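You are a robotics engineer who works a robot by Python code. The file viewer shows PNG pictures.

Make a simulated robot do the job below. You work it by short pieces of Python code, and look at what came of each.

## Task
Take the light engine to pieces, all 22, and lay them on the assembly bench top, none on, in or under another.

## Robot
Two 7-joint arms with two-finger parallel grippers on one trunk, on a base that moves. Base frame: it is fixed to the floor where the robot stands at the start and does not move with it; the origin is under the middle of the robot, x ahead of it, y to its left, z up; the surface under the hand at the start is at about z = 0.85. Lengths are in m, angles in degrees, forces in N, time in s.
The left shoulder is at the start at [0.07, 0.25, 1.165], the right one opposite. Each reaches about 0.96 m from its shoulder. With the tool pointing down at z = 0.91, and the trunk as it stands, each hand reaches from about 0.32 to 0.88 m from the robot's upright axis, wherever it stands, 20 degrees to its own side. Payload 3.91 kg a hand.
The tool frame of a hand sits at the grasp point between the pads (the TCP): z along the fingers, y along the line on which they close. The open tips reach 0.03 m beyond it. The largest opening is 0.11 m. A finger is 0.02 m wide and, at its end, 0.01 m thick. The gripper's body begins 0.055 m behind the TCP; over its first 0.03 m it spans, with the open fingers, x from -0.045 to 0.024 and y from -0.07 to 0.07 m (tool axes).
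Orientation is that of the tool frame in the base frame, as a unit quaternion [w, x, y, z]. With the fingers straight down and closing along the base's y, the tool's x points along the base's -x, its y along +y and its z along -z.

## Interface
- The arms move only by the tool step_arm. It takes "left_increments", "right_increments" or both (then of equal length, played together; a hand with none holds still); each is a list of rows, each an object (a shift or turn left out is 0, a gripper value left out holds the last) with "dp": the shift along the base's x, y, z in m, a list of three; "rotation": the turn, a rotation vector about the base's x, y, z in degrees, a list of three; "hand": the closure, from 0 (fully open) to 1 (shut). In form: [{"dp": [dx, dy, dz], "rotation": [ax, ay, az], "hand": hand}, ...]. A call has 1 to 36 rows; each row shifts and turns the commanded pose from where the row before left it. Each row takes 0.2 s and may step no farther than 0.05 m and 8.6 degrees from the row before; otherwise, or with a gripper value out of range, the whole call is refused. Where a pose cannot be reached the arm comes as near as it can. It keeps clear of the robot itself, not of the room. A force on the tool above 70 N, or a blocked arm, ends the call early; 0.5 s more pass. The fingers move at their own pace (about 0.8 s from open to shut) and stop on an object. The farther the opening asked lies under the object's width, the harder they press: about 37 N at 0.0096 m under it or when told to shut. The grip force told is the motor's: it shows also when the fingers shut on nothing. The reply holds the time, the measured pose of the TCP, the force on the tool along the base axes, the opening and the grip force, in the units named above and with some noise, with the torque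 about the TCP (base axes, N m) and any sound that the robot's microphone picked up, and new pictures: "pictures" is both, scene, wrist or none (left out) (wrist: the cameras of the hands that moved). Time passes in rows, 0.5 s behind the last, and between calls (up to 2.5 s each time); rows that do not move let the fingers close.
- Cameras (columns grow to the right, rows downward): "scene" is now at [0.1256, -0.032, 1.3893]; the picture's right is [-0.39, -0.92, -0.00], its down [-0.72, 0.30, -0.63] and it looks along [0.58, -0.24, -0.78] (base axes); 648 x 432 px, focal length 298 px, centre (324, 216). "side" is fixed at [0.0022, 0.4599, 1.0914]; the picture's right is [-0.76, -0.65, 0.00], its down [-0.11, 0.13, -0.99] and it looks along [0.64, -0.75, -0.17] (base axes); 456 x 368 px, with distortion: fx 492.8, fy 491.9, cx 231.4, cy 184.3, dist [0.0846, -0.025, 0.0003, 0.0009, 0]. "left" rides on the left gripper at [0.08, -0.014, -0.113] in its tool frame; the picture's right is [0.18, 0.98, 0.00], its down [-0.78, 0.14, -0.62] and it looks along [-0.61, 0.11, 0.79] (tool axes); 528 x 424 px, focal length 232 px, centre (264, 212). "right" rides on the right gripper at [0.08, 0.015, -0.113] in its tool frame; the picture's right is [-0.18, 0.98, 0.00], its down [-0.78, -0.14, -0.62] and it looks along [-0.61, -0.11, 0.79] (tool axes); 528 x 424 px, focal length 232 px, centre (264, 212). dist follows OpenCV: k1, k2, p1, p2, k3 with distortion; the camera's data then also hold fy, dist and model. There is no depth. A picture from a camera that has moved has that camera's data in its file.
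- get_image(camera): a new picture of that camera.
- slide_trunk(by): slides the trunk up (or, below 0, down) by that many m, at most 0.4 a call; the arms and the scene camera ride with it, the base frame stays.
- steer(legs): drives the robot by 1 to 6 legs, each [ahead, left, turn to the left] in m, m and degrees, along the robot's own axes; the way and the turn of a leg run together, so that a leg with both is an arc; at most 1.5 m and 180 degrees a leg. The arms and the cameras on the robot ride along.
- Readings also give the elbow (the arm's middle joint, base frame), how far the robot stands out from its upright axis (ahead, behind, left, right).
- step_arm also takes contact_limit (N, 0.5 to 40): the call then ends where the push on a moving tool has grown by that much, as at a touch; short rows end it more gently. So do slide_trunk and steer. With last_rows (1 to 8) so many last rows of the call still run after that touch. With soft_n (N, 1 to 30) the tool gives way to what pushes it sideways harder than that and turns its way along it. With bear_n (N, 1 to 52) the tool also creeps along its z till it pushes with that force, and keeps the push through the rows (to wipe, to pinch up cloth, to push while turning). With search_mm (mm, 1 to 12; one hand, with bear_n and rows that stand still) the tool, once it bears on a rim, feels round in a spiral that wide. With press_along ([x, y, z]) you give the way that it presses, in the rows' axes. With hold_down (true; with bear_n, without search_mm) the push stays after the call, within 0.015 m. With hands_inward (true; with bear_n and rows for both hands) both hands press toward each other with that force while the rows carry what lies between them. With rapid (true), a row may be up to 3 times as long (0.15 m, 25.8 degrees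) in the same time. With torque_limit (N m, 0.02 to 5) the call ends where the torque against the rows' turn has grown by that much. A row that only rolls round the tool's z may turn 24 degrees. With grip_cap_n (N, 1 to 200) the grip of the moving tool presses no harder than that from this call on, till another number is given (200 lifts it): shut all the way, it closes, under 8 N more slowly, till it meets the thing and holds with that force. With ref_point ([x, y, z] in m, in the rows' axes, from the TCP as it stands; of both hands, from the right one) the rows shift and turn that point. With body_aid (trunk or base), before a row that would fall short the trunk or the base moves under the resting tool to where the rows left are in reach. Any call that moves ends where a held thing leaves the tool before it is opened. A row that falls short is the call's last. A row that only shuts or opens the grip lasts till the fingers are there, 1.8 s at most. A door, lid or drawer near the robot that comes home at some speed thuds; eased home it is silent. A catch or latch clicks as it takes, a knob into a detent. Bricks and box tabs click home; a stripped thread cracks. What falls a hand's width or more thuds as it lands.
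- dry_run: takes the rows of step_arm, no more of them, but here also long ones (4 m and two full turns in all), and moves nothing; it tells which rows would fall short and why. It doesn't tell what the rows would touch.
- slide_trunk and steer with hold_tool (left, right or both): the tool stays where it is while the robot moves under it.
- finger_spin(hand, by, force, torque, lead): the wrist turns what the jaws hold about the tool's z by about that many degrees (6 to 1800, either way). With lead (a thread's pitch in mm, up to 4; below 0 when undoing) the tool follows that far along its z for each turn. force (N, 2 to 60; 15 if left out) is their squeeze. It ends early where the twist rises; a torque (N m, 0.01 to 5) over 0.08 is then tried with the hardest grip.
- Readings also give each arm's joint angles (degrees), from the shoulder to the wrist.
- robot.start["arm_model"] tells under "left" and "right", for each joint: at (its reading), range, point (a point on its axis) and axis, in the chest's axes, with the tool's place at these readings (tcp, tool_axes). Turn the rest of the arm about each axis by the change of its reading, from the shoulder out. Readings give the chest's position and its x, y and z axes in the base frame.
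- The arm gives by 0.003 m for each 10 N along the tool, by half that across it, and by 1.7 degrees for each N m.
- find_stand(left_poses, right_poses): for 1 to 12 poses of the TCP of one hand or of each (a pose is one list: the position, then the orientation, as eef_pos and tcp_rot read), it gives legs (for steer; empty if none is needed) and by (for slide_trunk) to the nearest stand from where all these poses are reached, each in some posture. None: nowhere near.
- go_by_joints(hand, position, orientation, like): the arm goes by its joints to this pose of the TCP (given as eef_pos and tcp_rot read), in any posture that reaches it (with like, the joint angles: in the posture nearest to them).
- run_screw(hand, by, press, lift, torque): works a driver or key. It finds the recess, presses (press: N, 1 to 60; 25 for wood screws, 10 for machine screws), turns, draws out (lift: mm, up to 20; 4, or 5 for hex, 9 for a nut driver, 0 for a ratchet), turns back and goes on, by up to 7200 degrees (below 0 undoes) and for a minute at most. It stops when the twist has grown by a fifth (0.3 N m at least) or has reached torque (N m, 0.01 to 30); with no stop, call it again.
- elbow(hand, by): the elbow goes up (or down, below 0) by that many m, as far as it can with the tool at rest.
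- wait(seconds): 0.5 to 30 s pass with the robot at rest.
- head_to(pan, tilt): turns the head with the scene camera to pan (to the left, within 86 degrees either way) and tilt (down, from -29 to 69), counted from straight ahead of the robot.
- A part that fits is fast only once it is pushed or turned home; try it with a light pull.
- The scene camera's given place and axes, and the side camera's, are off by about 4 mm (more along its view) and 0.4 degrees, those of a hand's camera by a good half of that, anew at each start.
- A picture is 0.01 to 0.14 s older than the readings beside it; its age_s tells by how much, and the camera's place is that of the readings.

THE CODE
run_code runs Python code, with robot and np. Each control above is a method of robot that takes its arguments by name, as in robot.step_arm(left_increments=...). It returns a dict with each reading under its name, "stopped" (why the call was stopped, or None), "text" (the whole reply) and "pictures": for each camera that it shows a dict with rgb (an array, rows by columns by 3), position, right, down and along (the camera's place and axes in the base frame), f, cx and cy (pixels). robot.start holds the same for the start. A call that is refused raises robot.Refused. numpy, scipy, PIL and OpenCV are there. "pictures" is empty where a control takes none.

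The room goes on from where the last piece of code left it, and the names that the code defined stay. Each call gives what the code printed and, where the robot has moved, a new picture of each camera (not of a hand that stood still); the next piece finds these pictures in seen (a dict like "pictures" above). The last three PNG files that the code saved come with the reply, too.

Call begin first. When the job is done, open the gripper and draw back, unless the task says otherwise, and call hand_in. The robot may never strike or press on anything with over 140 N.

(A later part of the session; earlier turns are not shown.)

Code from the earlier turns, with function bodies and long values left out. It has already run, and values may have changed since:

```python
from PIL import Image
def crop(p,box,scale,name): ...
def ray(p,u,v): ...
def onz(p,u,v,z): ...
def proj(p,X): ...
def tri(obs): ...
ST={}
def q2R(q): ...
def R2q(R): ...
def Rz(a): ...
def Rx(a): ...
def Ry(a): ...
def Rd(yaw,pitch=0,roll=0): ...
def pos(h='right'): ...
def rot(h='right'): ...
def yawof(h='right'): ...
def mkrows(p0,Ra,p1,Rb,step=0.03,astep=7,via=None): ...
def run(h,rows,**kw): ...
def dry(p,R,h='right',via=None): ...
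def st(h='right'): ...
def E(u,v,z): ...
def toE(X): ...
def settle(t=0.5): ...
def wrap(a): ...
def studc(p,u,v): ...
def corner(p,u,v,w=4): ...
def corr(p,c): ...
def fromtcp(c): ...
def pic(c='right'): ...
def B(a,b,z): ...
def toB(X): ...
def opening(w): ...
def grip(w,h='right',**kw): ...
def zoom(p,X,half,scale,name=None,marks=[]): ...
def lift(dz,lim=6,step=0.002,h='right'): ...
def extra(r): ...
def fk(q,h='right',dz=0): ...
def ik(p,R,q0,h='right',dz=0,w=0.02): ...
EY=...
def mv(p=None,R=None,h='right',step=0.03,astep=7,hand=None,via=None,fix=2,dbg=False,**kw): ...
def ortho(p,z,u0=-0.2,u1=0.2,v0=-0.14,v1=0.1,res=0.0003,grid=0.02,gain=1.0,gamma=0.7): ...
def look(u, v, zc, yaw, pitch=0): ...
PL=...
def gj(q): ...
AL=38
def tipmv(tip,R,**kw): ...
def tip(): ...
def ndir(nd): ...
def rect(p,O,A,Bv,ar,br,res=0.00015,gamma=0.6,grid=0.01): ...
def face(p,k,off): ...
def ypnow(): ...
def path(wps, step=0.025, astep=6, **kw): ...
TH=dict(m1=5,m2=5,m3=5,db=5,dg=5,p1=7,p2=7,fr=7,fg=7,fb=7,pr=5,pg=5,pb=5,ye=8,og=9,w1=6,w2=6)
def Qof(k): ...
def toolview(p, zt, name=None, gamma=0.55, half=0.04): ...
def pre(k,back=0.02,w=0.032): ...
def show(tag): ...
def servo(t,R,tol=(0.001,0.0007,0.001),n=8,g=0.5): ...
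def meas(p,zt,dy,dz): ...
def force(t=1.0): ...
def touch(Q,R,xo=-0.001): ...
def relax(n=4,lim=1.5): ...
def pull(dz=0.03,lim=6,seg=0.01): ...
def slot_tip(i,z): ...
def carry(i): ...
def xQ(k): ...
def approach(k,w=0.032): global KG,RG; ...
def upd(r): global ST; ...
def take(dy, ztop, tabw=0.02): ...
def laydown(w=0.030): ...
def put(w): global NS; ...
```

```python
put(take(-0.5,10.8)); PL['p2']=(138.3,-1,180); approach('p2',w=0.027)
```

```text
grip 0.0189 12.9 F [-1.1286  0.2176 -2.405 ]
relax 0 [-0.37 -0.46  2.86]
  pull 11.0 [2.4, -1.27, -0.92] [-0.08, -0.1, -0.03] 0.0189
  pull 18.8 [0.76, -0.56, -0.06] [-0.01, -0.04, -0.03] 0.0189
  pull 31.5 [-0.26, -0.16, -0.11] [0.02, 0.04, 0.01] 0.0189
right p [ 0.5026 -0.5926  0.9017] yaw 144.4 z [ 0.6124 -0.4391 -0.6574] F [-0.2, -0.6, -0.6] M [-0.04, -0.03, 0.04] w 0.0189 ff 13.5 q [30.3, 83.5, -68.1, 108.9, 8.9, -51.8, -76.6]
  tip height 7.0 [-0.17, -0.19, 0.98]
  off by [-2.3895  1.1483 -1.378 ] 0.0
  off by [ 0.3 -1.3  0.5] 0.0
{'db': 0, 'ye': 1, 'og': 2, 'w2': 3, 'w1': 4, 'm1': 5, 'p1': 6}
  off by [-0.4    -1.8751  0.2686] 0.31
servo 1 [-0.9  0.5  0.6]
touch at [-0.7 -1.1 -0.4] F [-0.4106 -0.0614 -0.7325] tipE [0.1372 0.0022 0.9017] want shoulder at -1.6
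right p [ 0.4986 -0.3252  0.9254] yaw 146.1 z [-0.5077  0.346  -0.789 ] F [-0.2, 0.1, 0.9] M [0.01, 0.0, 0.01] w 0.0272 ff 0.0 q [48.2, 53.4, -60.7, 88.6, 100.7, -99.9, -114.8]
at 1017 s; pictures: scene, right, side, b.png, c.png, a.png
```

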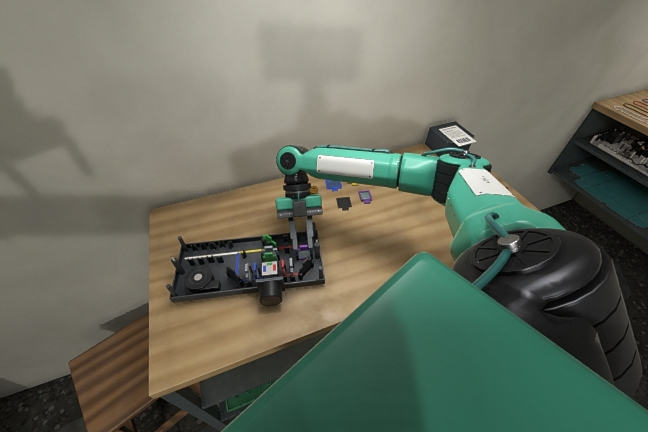

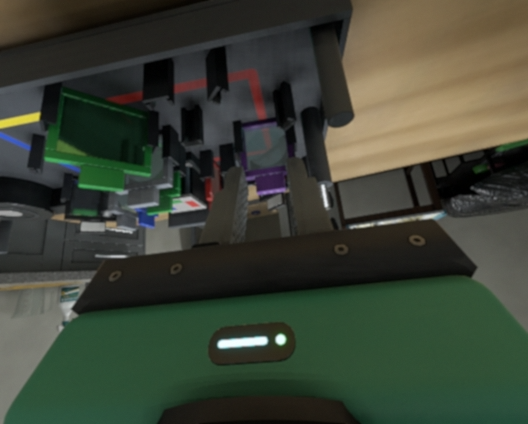

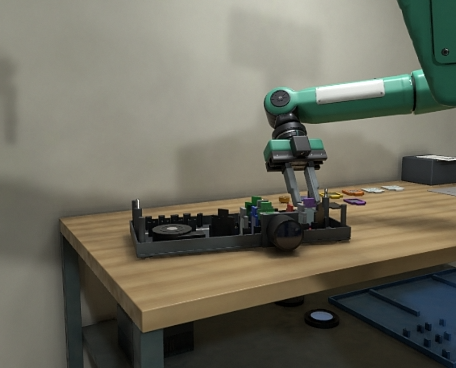

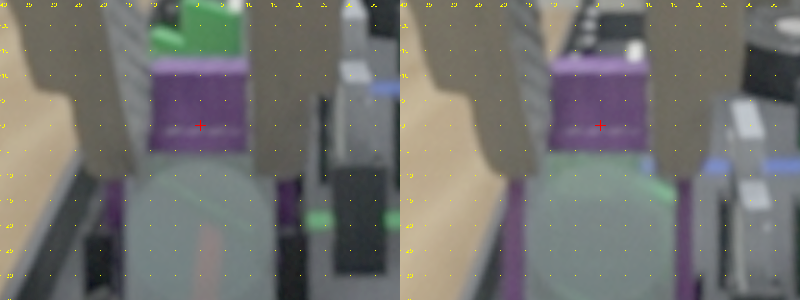

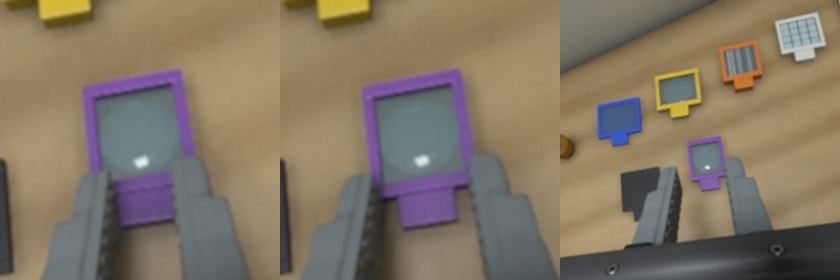

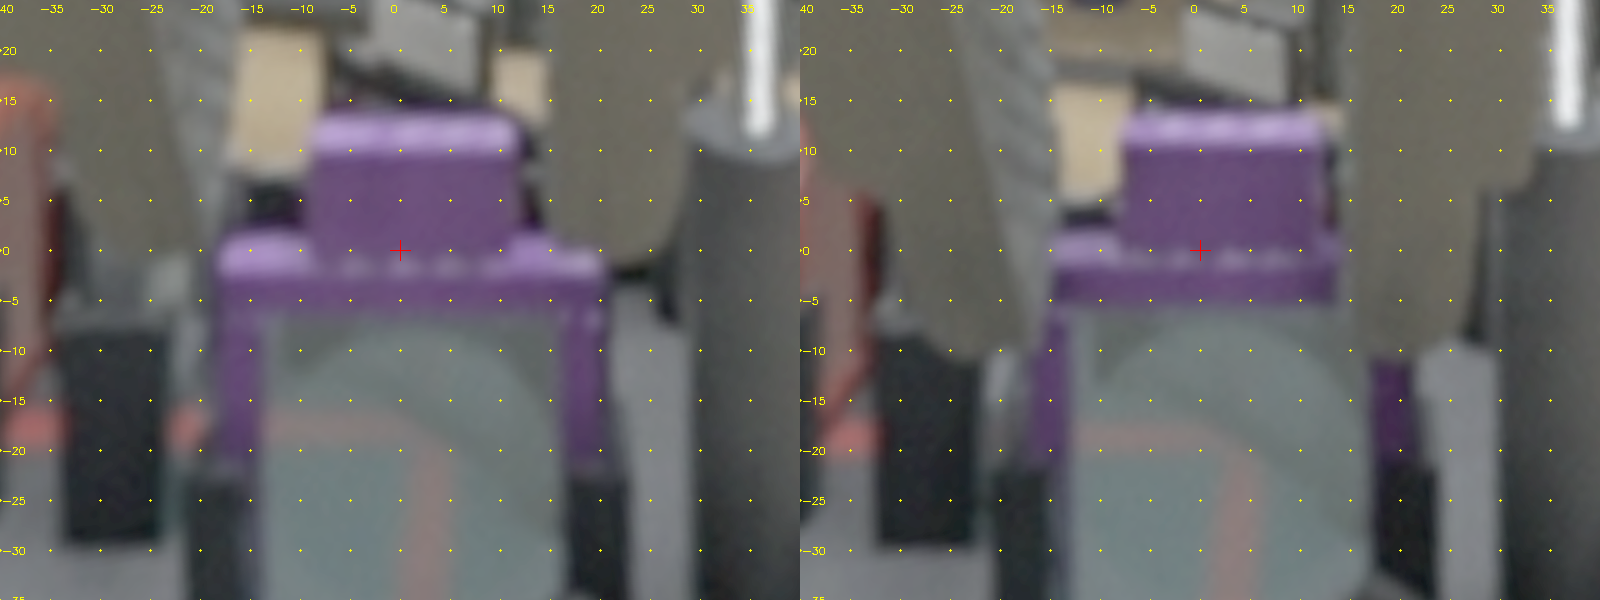

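```python
put(take(2.0,10.7)); approach('dg')
```

```text
servo 5 [ 0.6 -0.4  0. ]
grip 0.0193 12.5 F [-0.8105 -0.0707 -1.8795]
relax 0 [ 0.95 -0.1   2.18]
  pull 9.2 [1.56, 0.71, -0.81] [0.06, -0.11, -0.02] 0.0193
  pull 18.1 [0.3, -0.44, -0.26] [0.02, -0.03, 0.01] 0.0191
  pull 29.5 [0.27, 0.1, -0.03] [-0.01, 0.01, -0.02] 0.0188
right p [ 0.479  -0.663   0.9007] yaw 144.3 z [ 0.614  -0.4388 -0.6561] F [-0.1, 0.9, -0.9] M [0.02, -0.01, -0.02] w 0.0188 ff 12.5 q [33.2, 89.1, -75.2, 103.3, 6.2, -40.4, -71.8]
  tip height 7.1 [-0.18, -0.61, 0.58]
  off by [-0.1001 -1.2232 -0.7679] 0.0
  off by [-0.1 -0.1  1.4] 0.0
{'db': 0, 'ye': 1, 'og': 2, 'w2': 3, 'w1': 4, 'm1': 5, 'p1': 6, 'p2': 7}
  off by [-1.2844  0.0997  1.987 ] 0.13
  off by [-1.2353  0.3474 -0.4689] 0.1
servo 2 [0.4 0.6 1. ]
touch at [ 1.3  0.1 -0.3] F [-0.3717 -0.1506 -0.2426] tipE [0.0562 0.0456 0.9005] want shoulder at 1.2
right p [ 0.5681 -0.2898  0.9241] yaw 101.1 z [-0.1191  0.6048 -0.7874] F [0.0, 0.8, -0.4] M [0.05, 0.0, 0.0] w 0.0319 ff 0.0 q [41.0, 51.8, -49.6, 88.7, 99.3, -78.4, -78.8]
at 1076 s; pictures: scene, right, side, b.png, c.png, a.png
```

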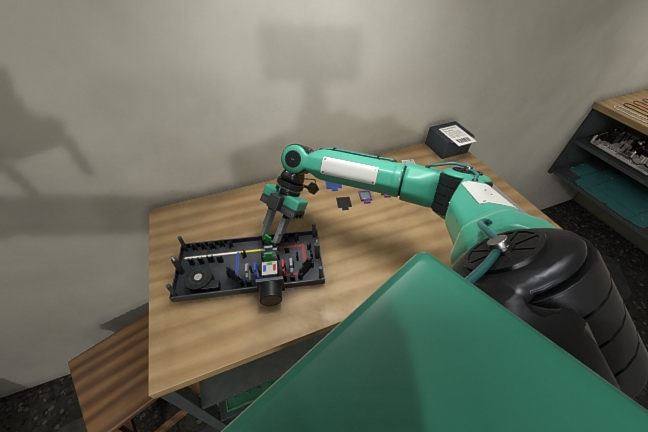

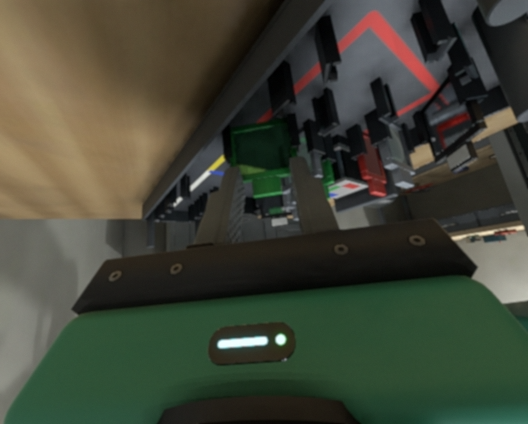

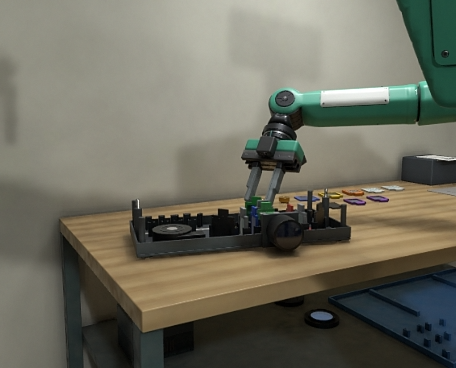

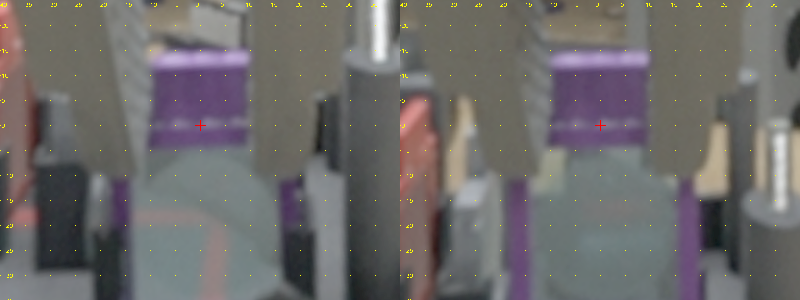

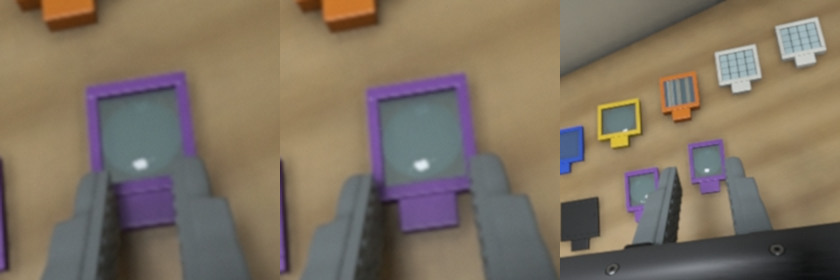

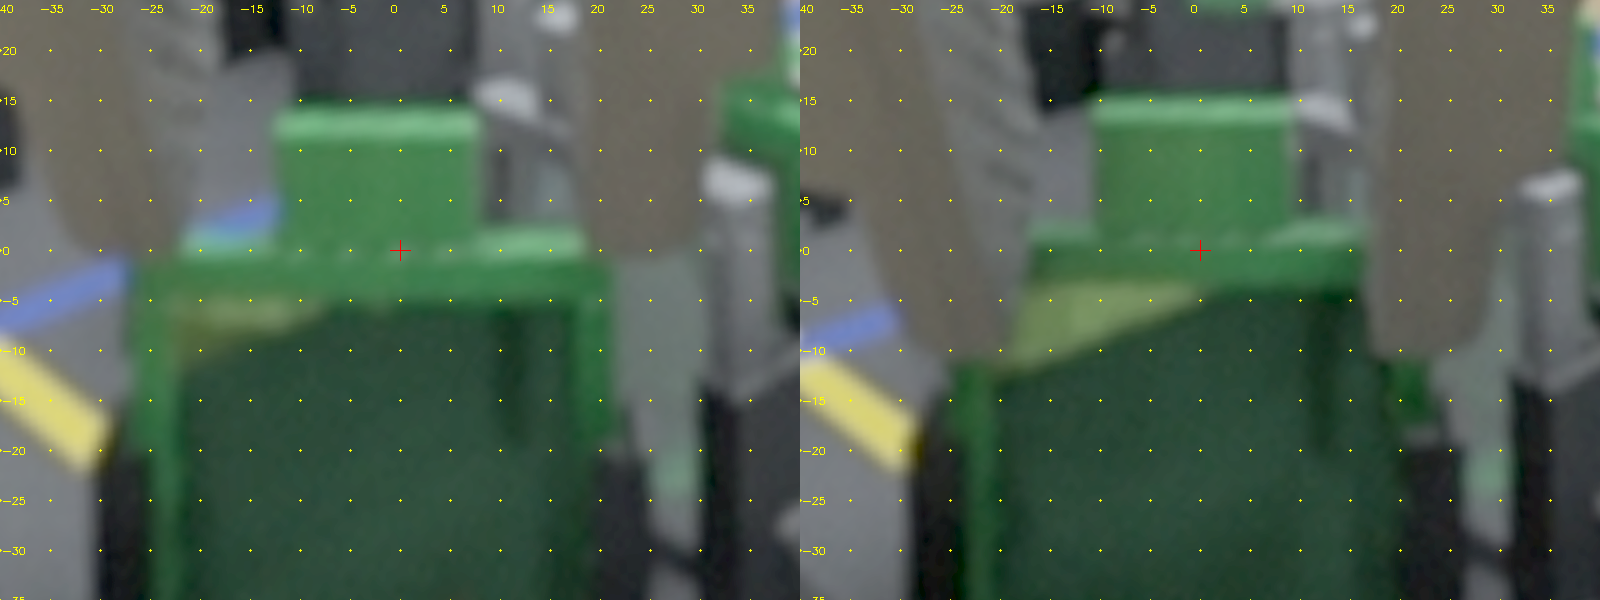

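```python
put(take(-0.7,13.0)); approach('fg',w=0.030)
```

```text
servo 5 [-0.1 -0.5  0.2]
grip 0.019 14.1 F [-0.0609 -1.7511  0.0729]
relax 2 [ 0.09 -0.55  0.17]
  pull 10.6 [-0.13, -0.83, -0.59] [-0.06, 0.01, 0.01] 0.019
  pull 19.2 [0.11, -0.51, -0.18] [0.01, -0.02, 0.0] 0.019
  pull 29.2 [-0.17, 0.11, -0.33] [-0.03, -0.03, 0.0] 0.019
right p [ 0.4507 -0.7299  0.9002] yaw 144.2 z [ 0.6115 -0.4407 -0.6572] F [0.3, -0.8, 0.0] M [0.0, 0.0, -0.01] w 0.019 ff 14.0 q [32.1, 93.2, -77.6, 96.9, 3.0, -30.1, -67.2]
  off by [ 0.8    -1.8    -0.4152] 0.42
  tip height 7.1 [-0.01, 0.08, 0.93]
  off by [ 1.0124 -0.8238 -0.9556] 0.2
  off by [-0.6  2.4  0.4] 0.51
{'db': 0, 'ye': 1, 'og': 2, 'w2': 3, 'w1': 4, 'm1': 5, 'p1': 6, 'p2': 7, 'dg': 8}
  off by [ 0.0858  1.581  -0.1314] 0.33
servo 1 [ 0.4 -0.4 -0.1]
touch at [-2.8  1.4 -1. ] F [ 0.104  -0.2638 -0.0685] tipE [0.0549 0.0104 0.9035] want shoulder at -1.6
right p [ 0.5515 -0.2613  0.927 ] yaw 146.3 z [-0.5157  0.3439 -0.7847] F [-0.8, -0.6, -0.1] M [0.01, -0.04, 0.01] w 0.0304 ff 0.0 q [56.7, 43.2, -67.9, 79.6, 102.1, -99.2, -112.5]
at 1137 s; pictures: scene, right, side, b.png, c.png, a.png
```

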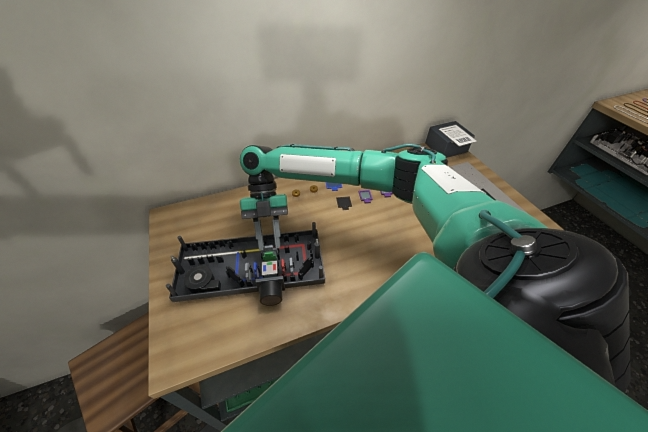

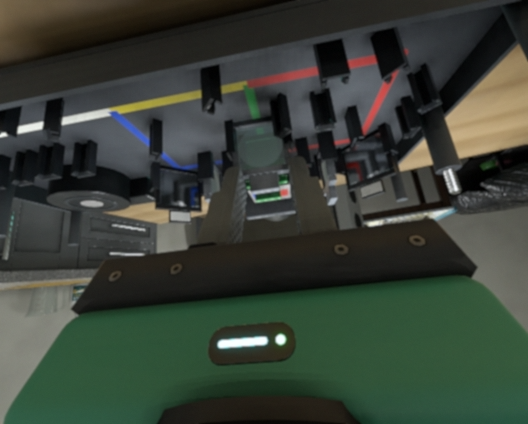

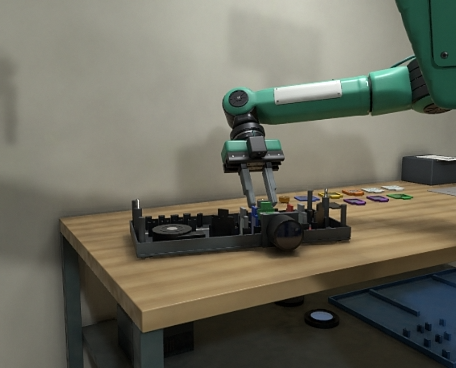

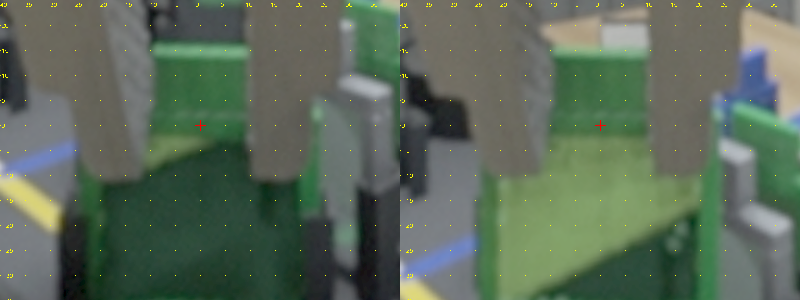

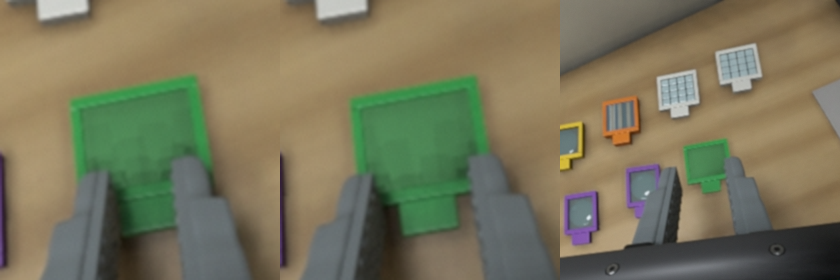

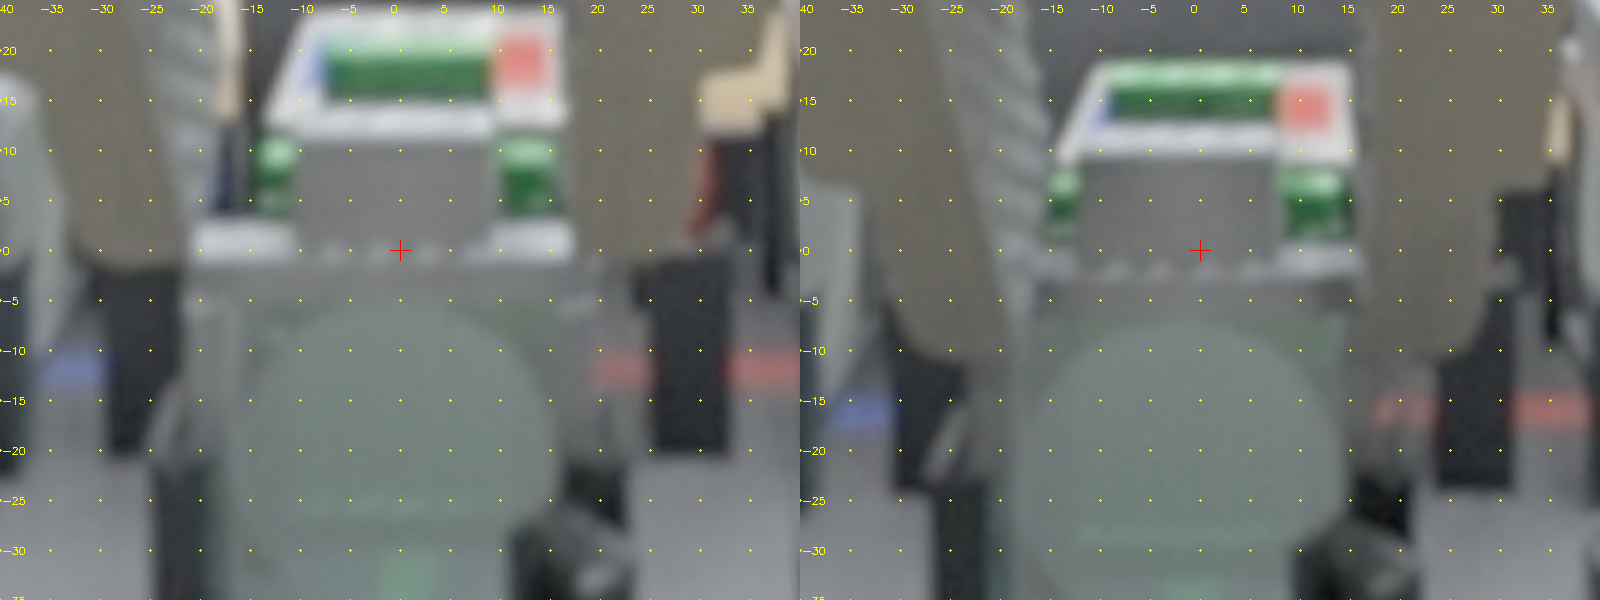

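```python
put(take(-2.1,9.5)); TH.update(pg=4.5,pr=4.5,pb=4.5); PL['pg']=(53.2,-11.5,180); approach('pg',w=0.025)
```

```text
servo 4 [ 0.2 -0.3  0.6]
grip 0.0193 13.5 F [ 0.5534  0.5195 -0.4832]
relax 0 [ 1.03 -0.46  0.14]
  pull 9.8 [0.76, -0.72, -0.45] [0.0, -0.05, -0.01] 0.0193
  pull 20.4 [0.46, -0.32, -0.86] [-0.03, 0.0, -0.01] 0.0193
  pull 30.6 [0.14, -0.08, -0.11] [-0.01, -0.03, -0.01] 0.0193
right p [ 0.4247 -0.7991  0.9008] yaw 144.5 z [ 0.6166 -0.4368 -0.655 ] F [-0.3, 0.1, 0.1] M [0.01, 0.01, 0.01] w 0.0193 ff 13.7 q [57.9, 95.5, -103.7, 88.5, 0.7, -19.2, -67.1]
  off by [ 0.4     1.     -1.4502] 0.27
  tip height 7.1 [-0.45, 0.24, 1.58]
  off by [ 1.0766 -0.4487  0.6405] 0.06
{'db': 0, 'ye': 1, 'og': 2, 'w2': 3, 'w1': 4, 'm1': 5, 'p1': 6, 'p2': 7, 'dg': 8, 'fg': 9}
  off by [-0.5554  1.1474 -1.5223] 0.16
servo 3 [-0.2  1.2  0.6]
touch at [ 1.2  0.7 -0.8] F [ 0.1224 -0.0173 -0.2352] tipE [ 0.0539 -0.0078  0.9009] want shoulder at 1.9
right p [ 0.5368 -0.2503  0.9245] yaw 146.3 z [-0.5124  0.3428 -0.7874] F [0.1, 0.8, 0.1] M [0.01, 0.01, -0.03] w 0.0249 ff 0.0 q [53.5, 43.4, -64.7, 83.1, 100.2, -99.2, -110.0]
at 1199 s; pictures: scene, right, side, b.png, c.png, a.png
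```

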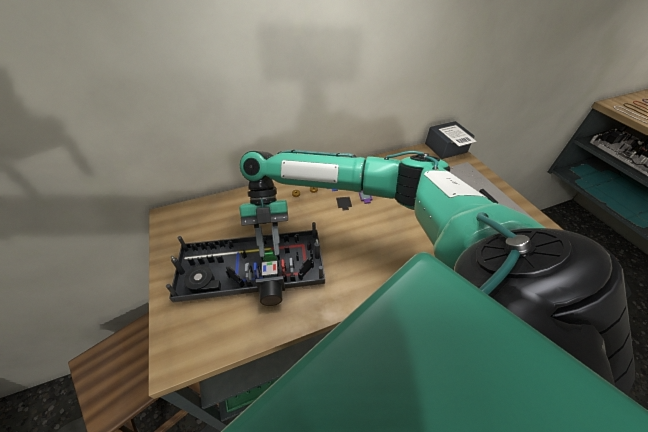

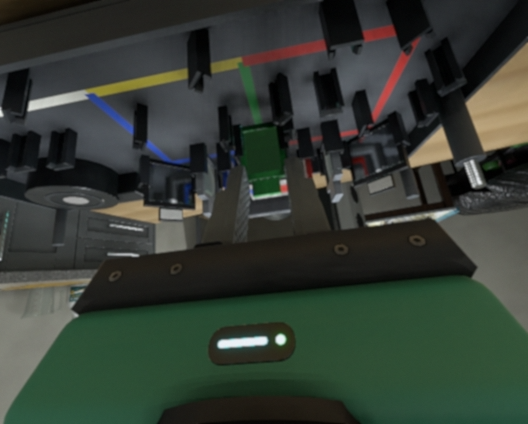

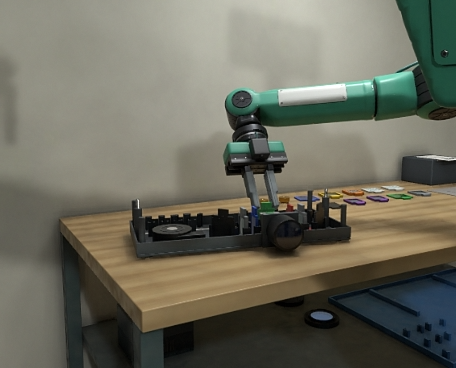

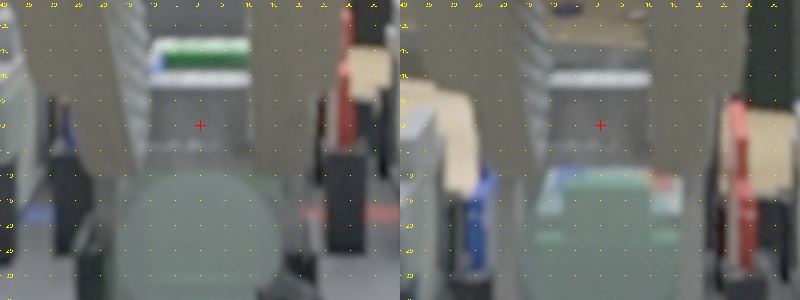

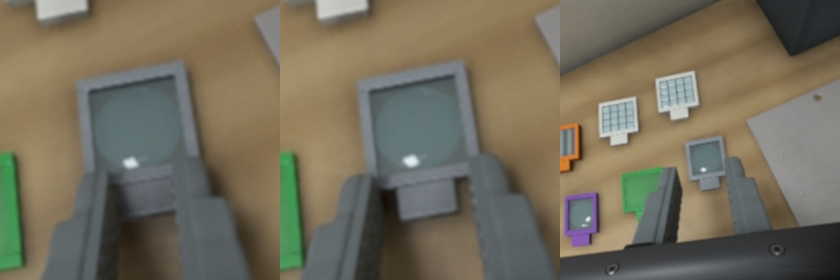

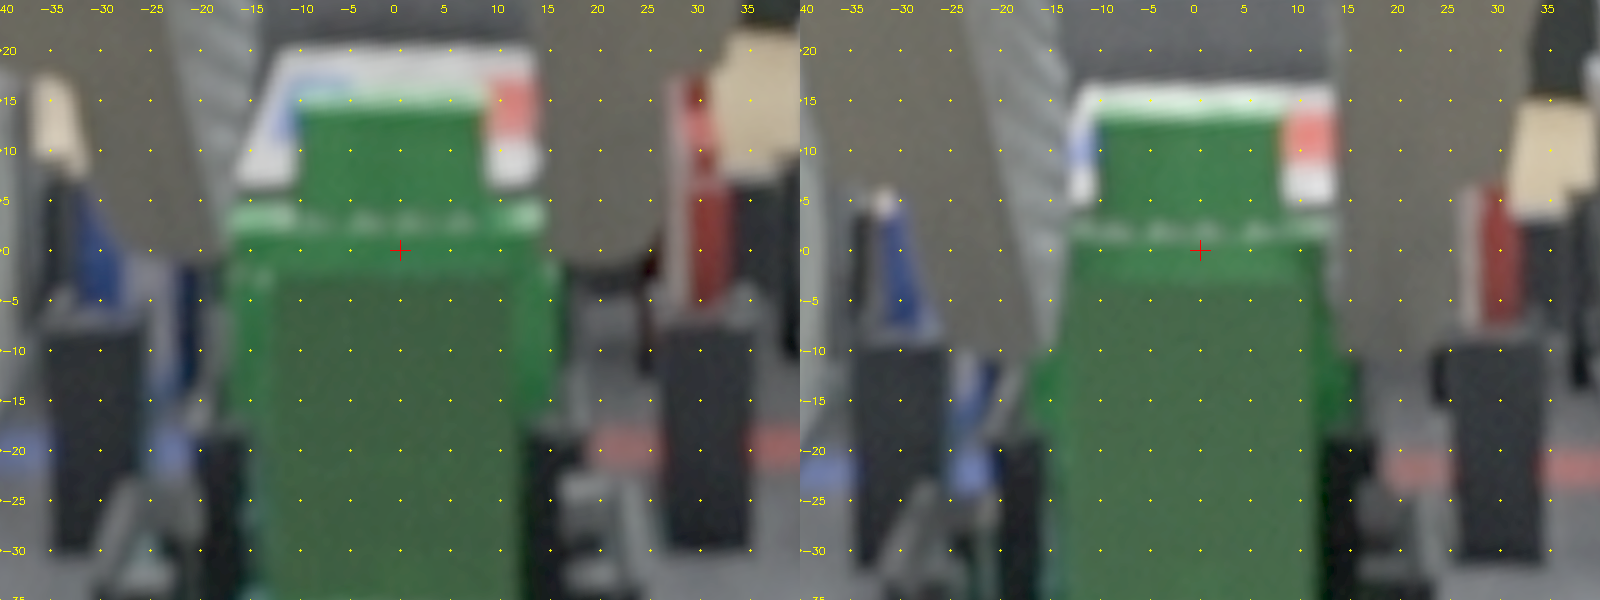

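```python
put(take(-0.9,13.2)); approach('m2',w=0.030)
```

```text
servo 1 [-0.3  0.5 -0. ]
grip 0.0192 14.6 F [ 0.5743 -1.4394 -0.9436]
relax 1 [ 0.7   1.19 -0.22]
  pull 8.7 [-0.04, 1.05, -0.24] [0.08, 0.03, -0.01] 0.0192
  pull 20.1 [0.24, 1.08, -0.28] [0.01, -0.02, 0.0] 0.0192
  pull 29.9 [0.18, 0.12, -0.02] [-0.04, 0.0, 0.01] 0.0192
right p [ 0.4446 -0.491   0.9007] yaw 144.4 z [ 0.616  -0.4374 -0.6552] F [0.1, -0.5, 0.0] M [-0.01, 0.02, 0.01] w 0.0192 ff 14.0 q [36.0, 81.7, -80.7, 124.4, 1.2, -68.5, -67.2]
  off by [ 1.8   -0.9   -0.956] 0.26
  tip height 6.5 [-0.09, 0.24, 0.5]
  off by [ 1.0748 -1.6851 -0.8006] 0.23
  off by [-0.3 -0.8  1.6] 0.23
{'db': 0, 'ye': 1, 'og': 2, 'w2': 3, 'w1': 4, 'm1': 5, 'p1': 6, 'p2': 7, 'dg': 8, 'fg': 9, 'pg': 10}
right hand would fall short: row 13 (row 13: joint 4 at its end (1 is at the shoulder); short by 0.008 m and 2.0 degrees; the last pose is in reach with the trunk moved by 0.05 m; with body_aid the robot looks for a place from which the rows are in reach)
Traceback (most recent call last):
  File "code52", line 2, in <module>
    put(take(-0.9,13.2)); approach('m2',w=0.030)
                          ~~~~~~~~^^^^^^^^^^^^^^
  File "code42", line 12, in approach
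    path([(np.r_[t1[:2],0.975],EY+nd,-AL)])
    ~~~~^^^^^^^^^^^^^^^^^^^^^^^^^^^^^^^^^^^
  File "code35", line 18, in path
    if 'every row is in reach' not in d: print(d); raise RuntimeError('not reachable')
                                                   ^^^^^^^^^^^^^^^^^^^^^^^^^^^^^^^^^^^
RuntimeError: not reachable
at 1241 s; pictures: scene, right, side, b.png, c.png
```

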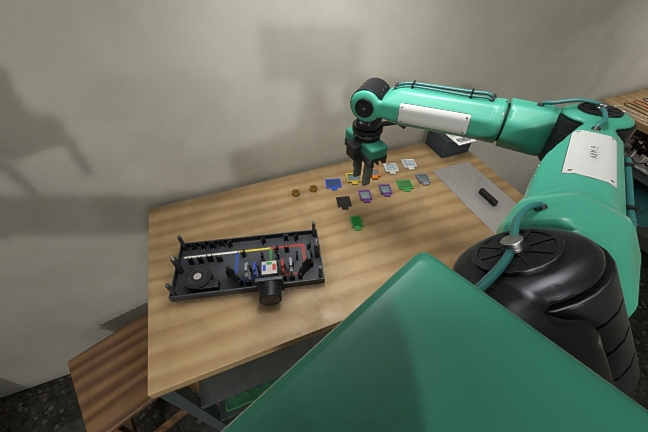

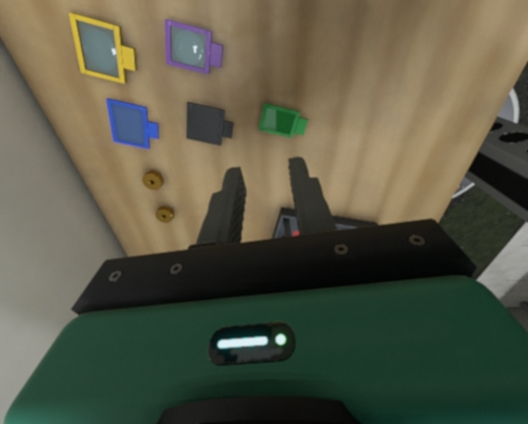

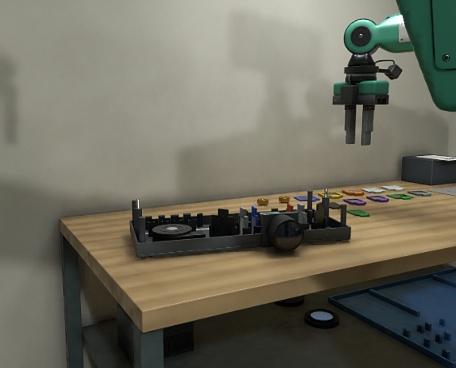

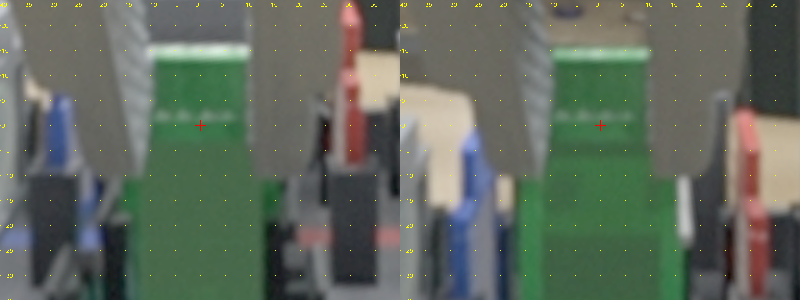

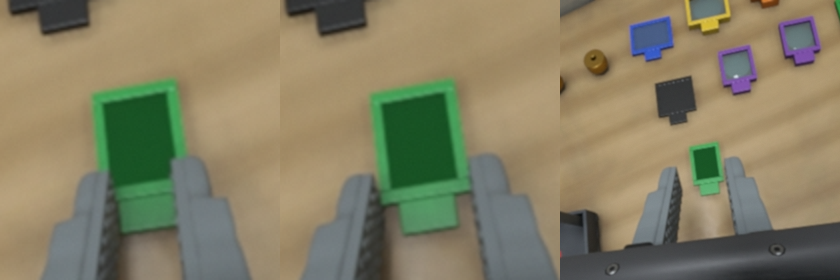

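```python
r=robot.slide_trunk(by=0.11,hold_tool='both'); upd(r); extra(r); settle(); st(); st('left'); print(ST['chest position'],ST['right_elbow'])
for z in(0.905,1.0):
    R=Rd(EY+45,-AL); print(ik(E(0.139,-0.044,z)-0.03*R[:,2],R,np.array([16,73,-52,130,19,-58,62.]),w=0.3))
def approach(k,w=0.032,first=True):
    global RG,KG
    u,v,nd=PL[k]; R=Rd(EY+nd,-AL); Q=Qof(k); RG=R; KG=k
    t=Q-xQ(k)*R[:,0]; t1=t-0.02*R[:,2]
    y0,p0=ypnow(); t0=tip()
    if p0>10: path([(np.r_[t0[:2],0.98],y0,p0),(B(0.58,0.28,1.0),(y0+EY+nd)/2,0)])
    path([(np.r_[t1[:2],0.975],EY+nd,-AL)])
    grip(w); path([(t1+[0,0,0.012],EY+nd,-AL)],step=0.015)
    if tipmv(t1,R,step=0.004,fix=0,contact_limit=3): raise RuntimeError('early touch')
    a0=toolview(pic(),0.02)
    if tipmv(t-0.007*R[:,2],R,step=0.003,fix=0,contact_limit=3): print('EARLY TOUCH')
    else:
        servo(t-0.007*R[:,2],R,n=4)
        r=run('right',[{'dp':(R[:,2]*0.001).tolist()}]*11,contact_limit=2.5)
    F=force(); print('touch at',np.round(R.T@(tip()-Q)*1000,1),'F',R.T@F,'tipE',toE(tip()),'want shoulder at',round(-xQ(k)*1100,1))
    a1=toolview(pic(),0); Image.fromarray(np.hstack([a0[::2,::2].repeat(2,0)[:,:0],a1])).save('a.png'); st()
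approach('m2',w=0.030)
```

```text
right p [ 0.4918 -0.5289  1.0278] yaw 77.3 z [ 0.0012 -0.0016 -1.    ] F [-0.2, 0.6, 0.0] M [-0.01, -0.04, 0.01] w 0.0304 ff 0.0 q [44.5, 77.3, -63.1, 98.9, 77.7, -73.8, -56.4]
left p [0.502  0.3046 1.2918] yaw 0.1 z [ 0.  0. -1.] F [-0.3, -0.3, -0.5] M [0.03, 0.04, 0.0] w 0.1099 ff 0.1 q [106.9, 61.9, -96.3, 116.7, 100.8, -94.0, 54.7]
[0.0037, -0.0015, 1.3951] [0.1494, -0.636, 1.3276]
(array([  6.3377,  62.7606, -53.2294, 122.8816,   5.6105, -49.4651,  62.0227]), np.float64(0.001269754312822881), np.float64(21.11837066285956), array([ 0.1037, -0.5981,  1.2012]))
(array([ 13.7003,  70.5316, -52.3579, 134.6709,  15.9986, -56.9571,  61.8337]), np.float64(0.0034522972834039826), np.float64(9.329089659890712), array([ 0.117 , -0.6216,  1.255 ]))
  off by [-0.5804 -1.2384  0.887 ] 0.12
  off by [-0.1326  1.1126 -1.8689] 0.39
servo 3 [ 0.5 -0.2 -0.4]
touch at [ 1.2  0.8 -1. ] F [-0.1081 -0.0351 -0.0171] tipE [ 0.1413 -0.0474  0.901 ] want shoulder at 1.2
right p [ 0.4216 -0.294   0.9246] yaw 11.1 z [ 0.608   0.1146 -0.7856] F [0.4, -0.8, -0.7] M [-0.04, 0.03, 0.0] w 0.0304 ff 0.1 q [15.0, 65.6, -64.9, 123.6, 1.8, -49.5, 69.9]
at 1260 s; pictures: scene, right, side, a.png
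```

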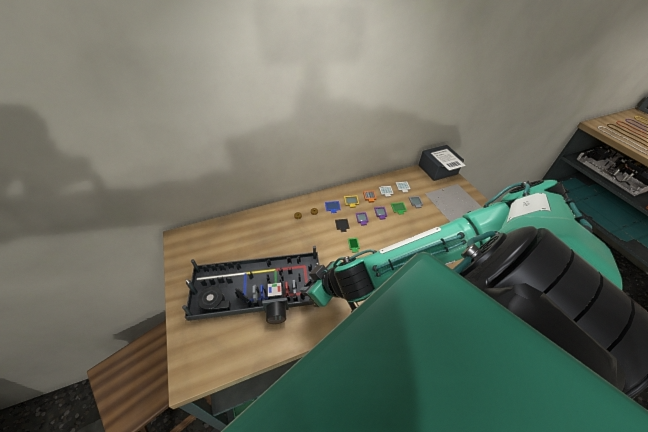

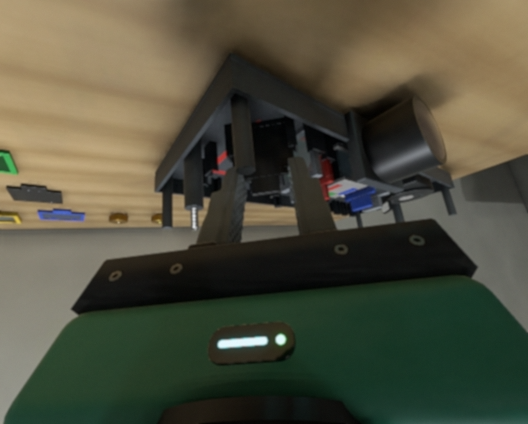

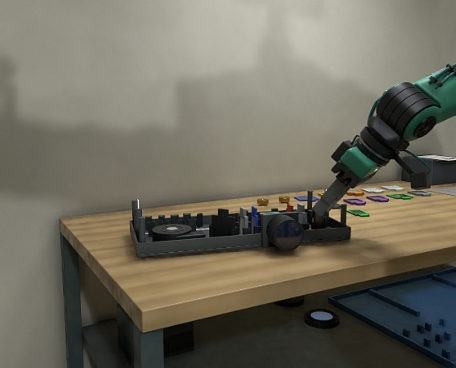

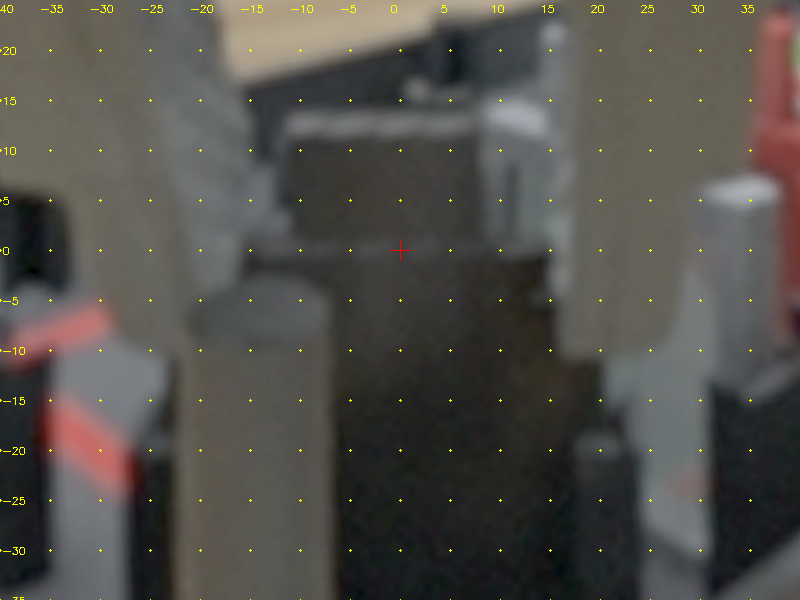

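```python
put(take(-1.5,11.5)); PL.update(fr=(106.5,-43.5,90),pr=(86.5,-43.5,90)); approach('fr',w=0.030)
```

```text
servo 4 [ 1.2  0.2 -0.5]
grip 0.0193 13.9 F [-1.3178 -0.028  -0.7851]
relax 0 [0.15 0.25 2.02]
  pull 7.0 [-0.35, 1.04, -0.68] [0.03, 0.04, 0.07] 0.0193
  pull 18.4 [0.07, -0.14, -0.67] [0.0, 0.0, 0.0] 0.0193
  pull 27.3 [-0.05, -0.44, -0.32] [-0.02, 0.0, 0.02] 0.0193
  pull 39.0 [-0.21, 0.03, -0.55] [-0.01, 0.01, -0.05] 0.0193
right p [ 0.4186 -0.5597  0.8974] yaw 144.6 z [ 0.6137 -0.437  -0.6576] F [0.6, -0.3, -0.2] M [0.0, 0.02, 0.0] w 0.0193 ff 14.2 q [22.9, 78.0, -79.9, 106.8, -12.5, -55.2, -55.0]
  off by [ 0.5    -0.9     0.6715] 0.48
  tip height 8.1 [-0.04, -0.17, 0.64]
  off by [ 0.4837 -2.0468 -0.7934] 0.11
  off by [-0.3  1.3 -0.6] 0.0
{'db': 0, 'ye': 1, 'og': 2, 'w2': 3, 'w1': 4, 'm1': 5, 'p1': 6, 'p2': 7, 'dg': 8, 'fg': 9, 'pg': 10, 'm2': 11}
  off by [ 0.1565 -1.2213  0.0244] 0.35
  off by [-1.5006  0.331   0.6686] 0.35
servo 1 [-0.9  0.4 -0.3]
touch at [0.2 1.5 0.6] F [-0.3185  0.108  -0.5253] tipE [ 0.1098 -0.045   0.9004] want shoulder at -1.6
right p [ 0.449 -0.281  0.924] yaw 55.9 z [ 0.3479  0.5098 -0.7868] F [0.5, 0.2, 1.4] M [-0.01, 0.0, -0.02] w 0.0301 ff 0.1 q [24.9, 67.7, -66.5, 112.4, 63.0, -27.1, -15.4]
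at 1321 s; pictures: scene, right, side, b.png, c.png, a.png
```

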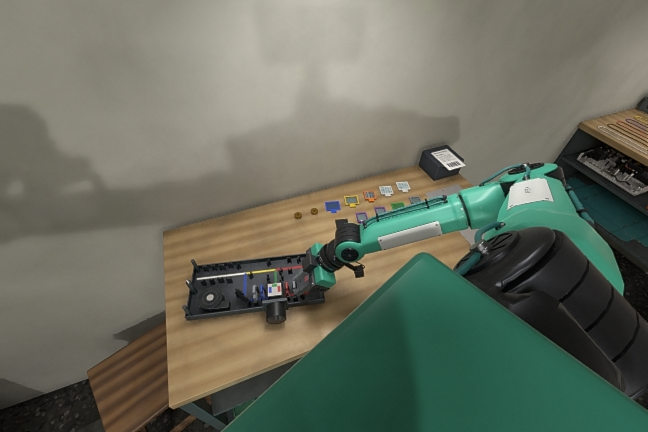

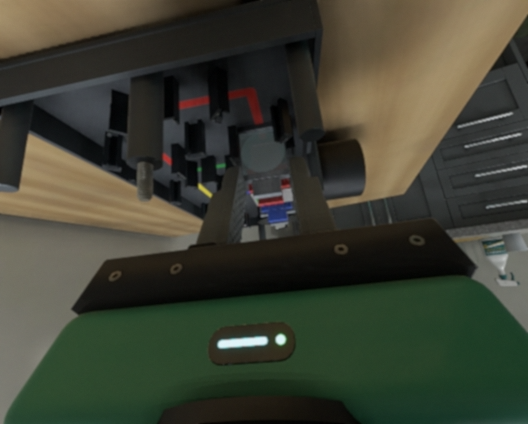

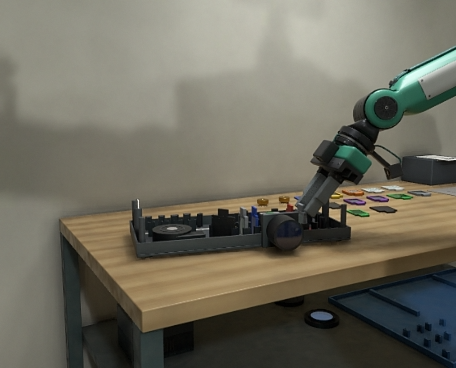

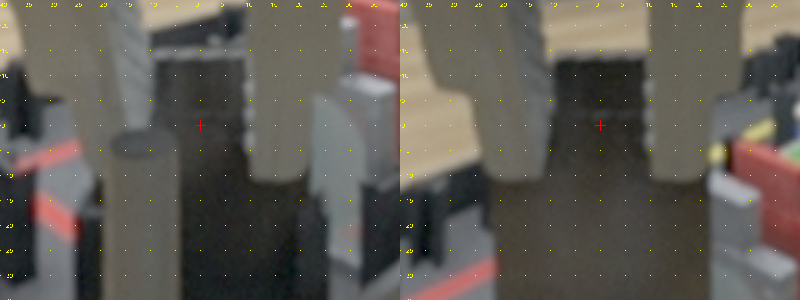

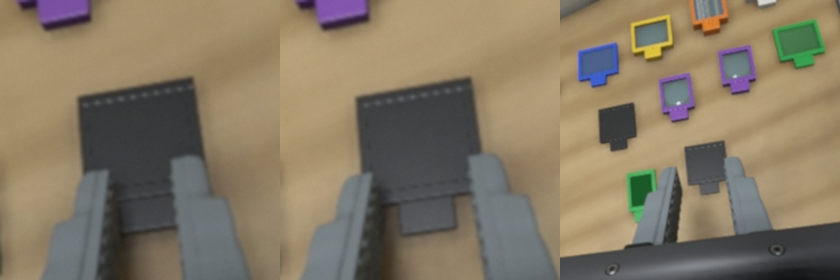

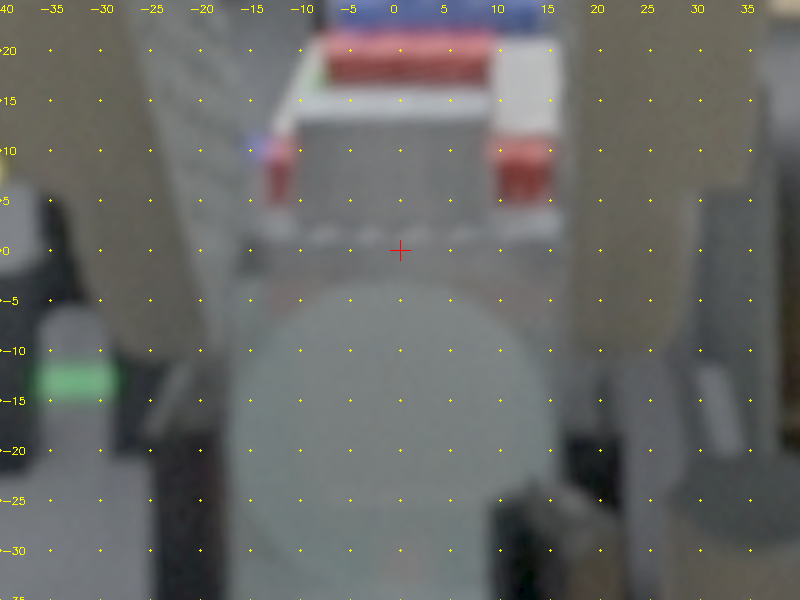

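```python
put(take(-0.6,13.2)); PL.update(pr=(86.5,-44,90)); approach('pr',w=0.025)
```

```text
servo 1 [-0.4  0.2 -0.5]
grip 0.0191 13.3 F [-1.7403 -0.8977 -1.6606]
relax 0 [1.1  0.12 2.13]
  pull 9.6 [-0.01, 0.02, -0.24] [-0.02, 0.02, 0.01] 0.0191
  pull 20.2 [-0.24, 0.26, 0.06] [0.0, -0.03, -0.03] 0.0191
  pull 30.9 [-0.27, -0.13, -0.13] [0.01, 0.02, 0.02] 0.0191
right p [ 0.3917 -0.6304  0.9008] yaw 144.4 z [ 0.6124 -0.4391 -0.6574] F [0.1, -0.1, -0.3] M [0.01, 0.03, 0.04] w 0.0191 ff 13.2 q [21.8, 83.8, -82.2, 102.7, -17.5, -46.8, -47.4]
  off by [1.8    1.8    0.8784] 0.17
  tip height 6.5 [0.37, -0.06, 0.56]
  off by [-0.7118  1.06   -0.3675] 0.0
  off by [ 0.8  0.8 -1.8] 0.0
{'db': 0, 'ye': 1, 'og': 2, 'w2': 3, 'w1': 4, 'm1': 5, 'p1': 6, 'p2': 7, 'dg': 8, 'fg': 9, 'pg': 10, 'm2': 11, 'fr': 12}
  off by [-0.3268 -1.021  -0.8782] 0.49
servo 1 [-0.  -0.1 -0.6]
touch at [ 2.4 -0.6  0.2] F [-0.1834  0.0864  0.0037] tipE [ 0.0905 -0.0434  0.8994] want shoulder at 1.9
right p [ 0.4611 -0.266   0.9229] yaw 55.8 z [ 0.348   0.5133 -0.7845] F [-0.5, -0.5, 0.2] M [-0.03, 0.02, 0.01] w 0.0255 ff 0.0 q [21.0, 63.8, -59.9, 111.4, 61.8, -31.5, -15.9]
at 1377 s; pictures: scene, right, side, b.png, c.png, a.png
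```

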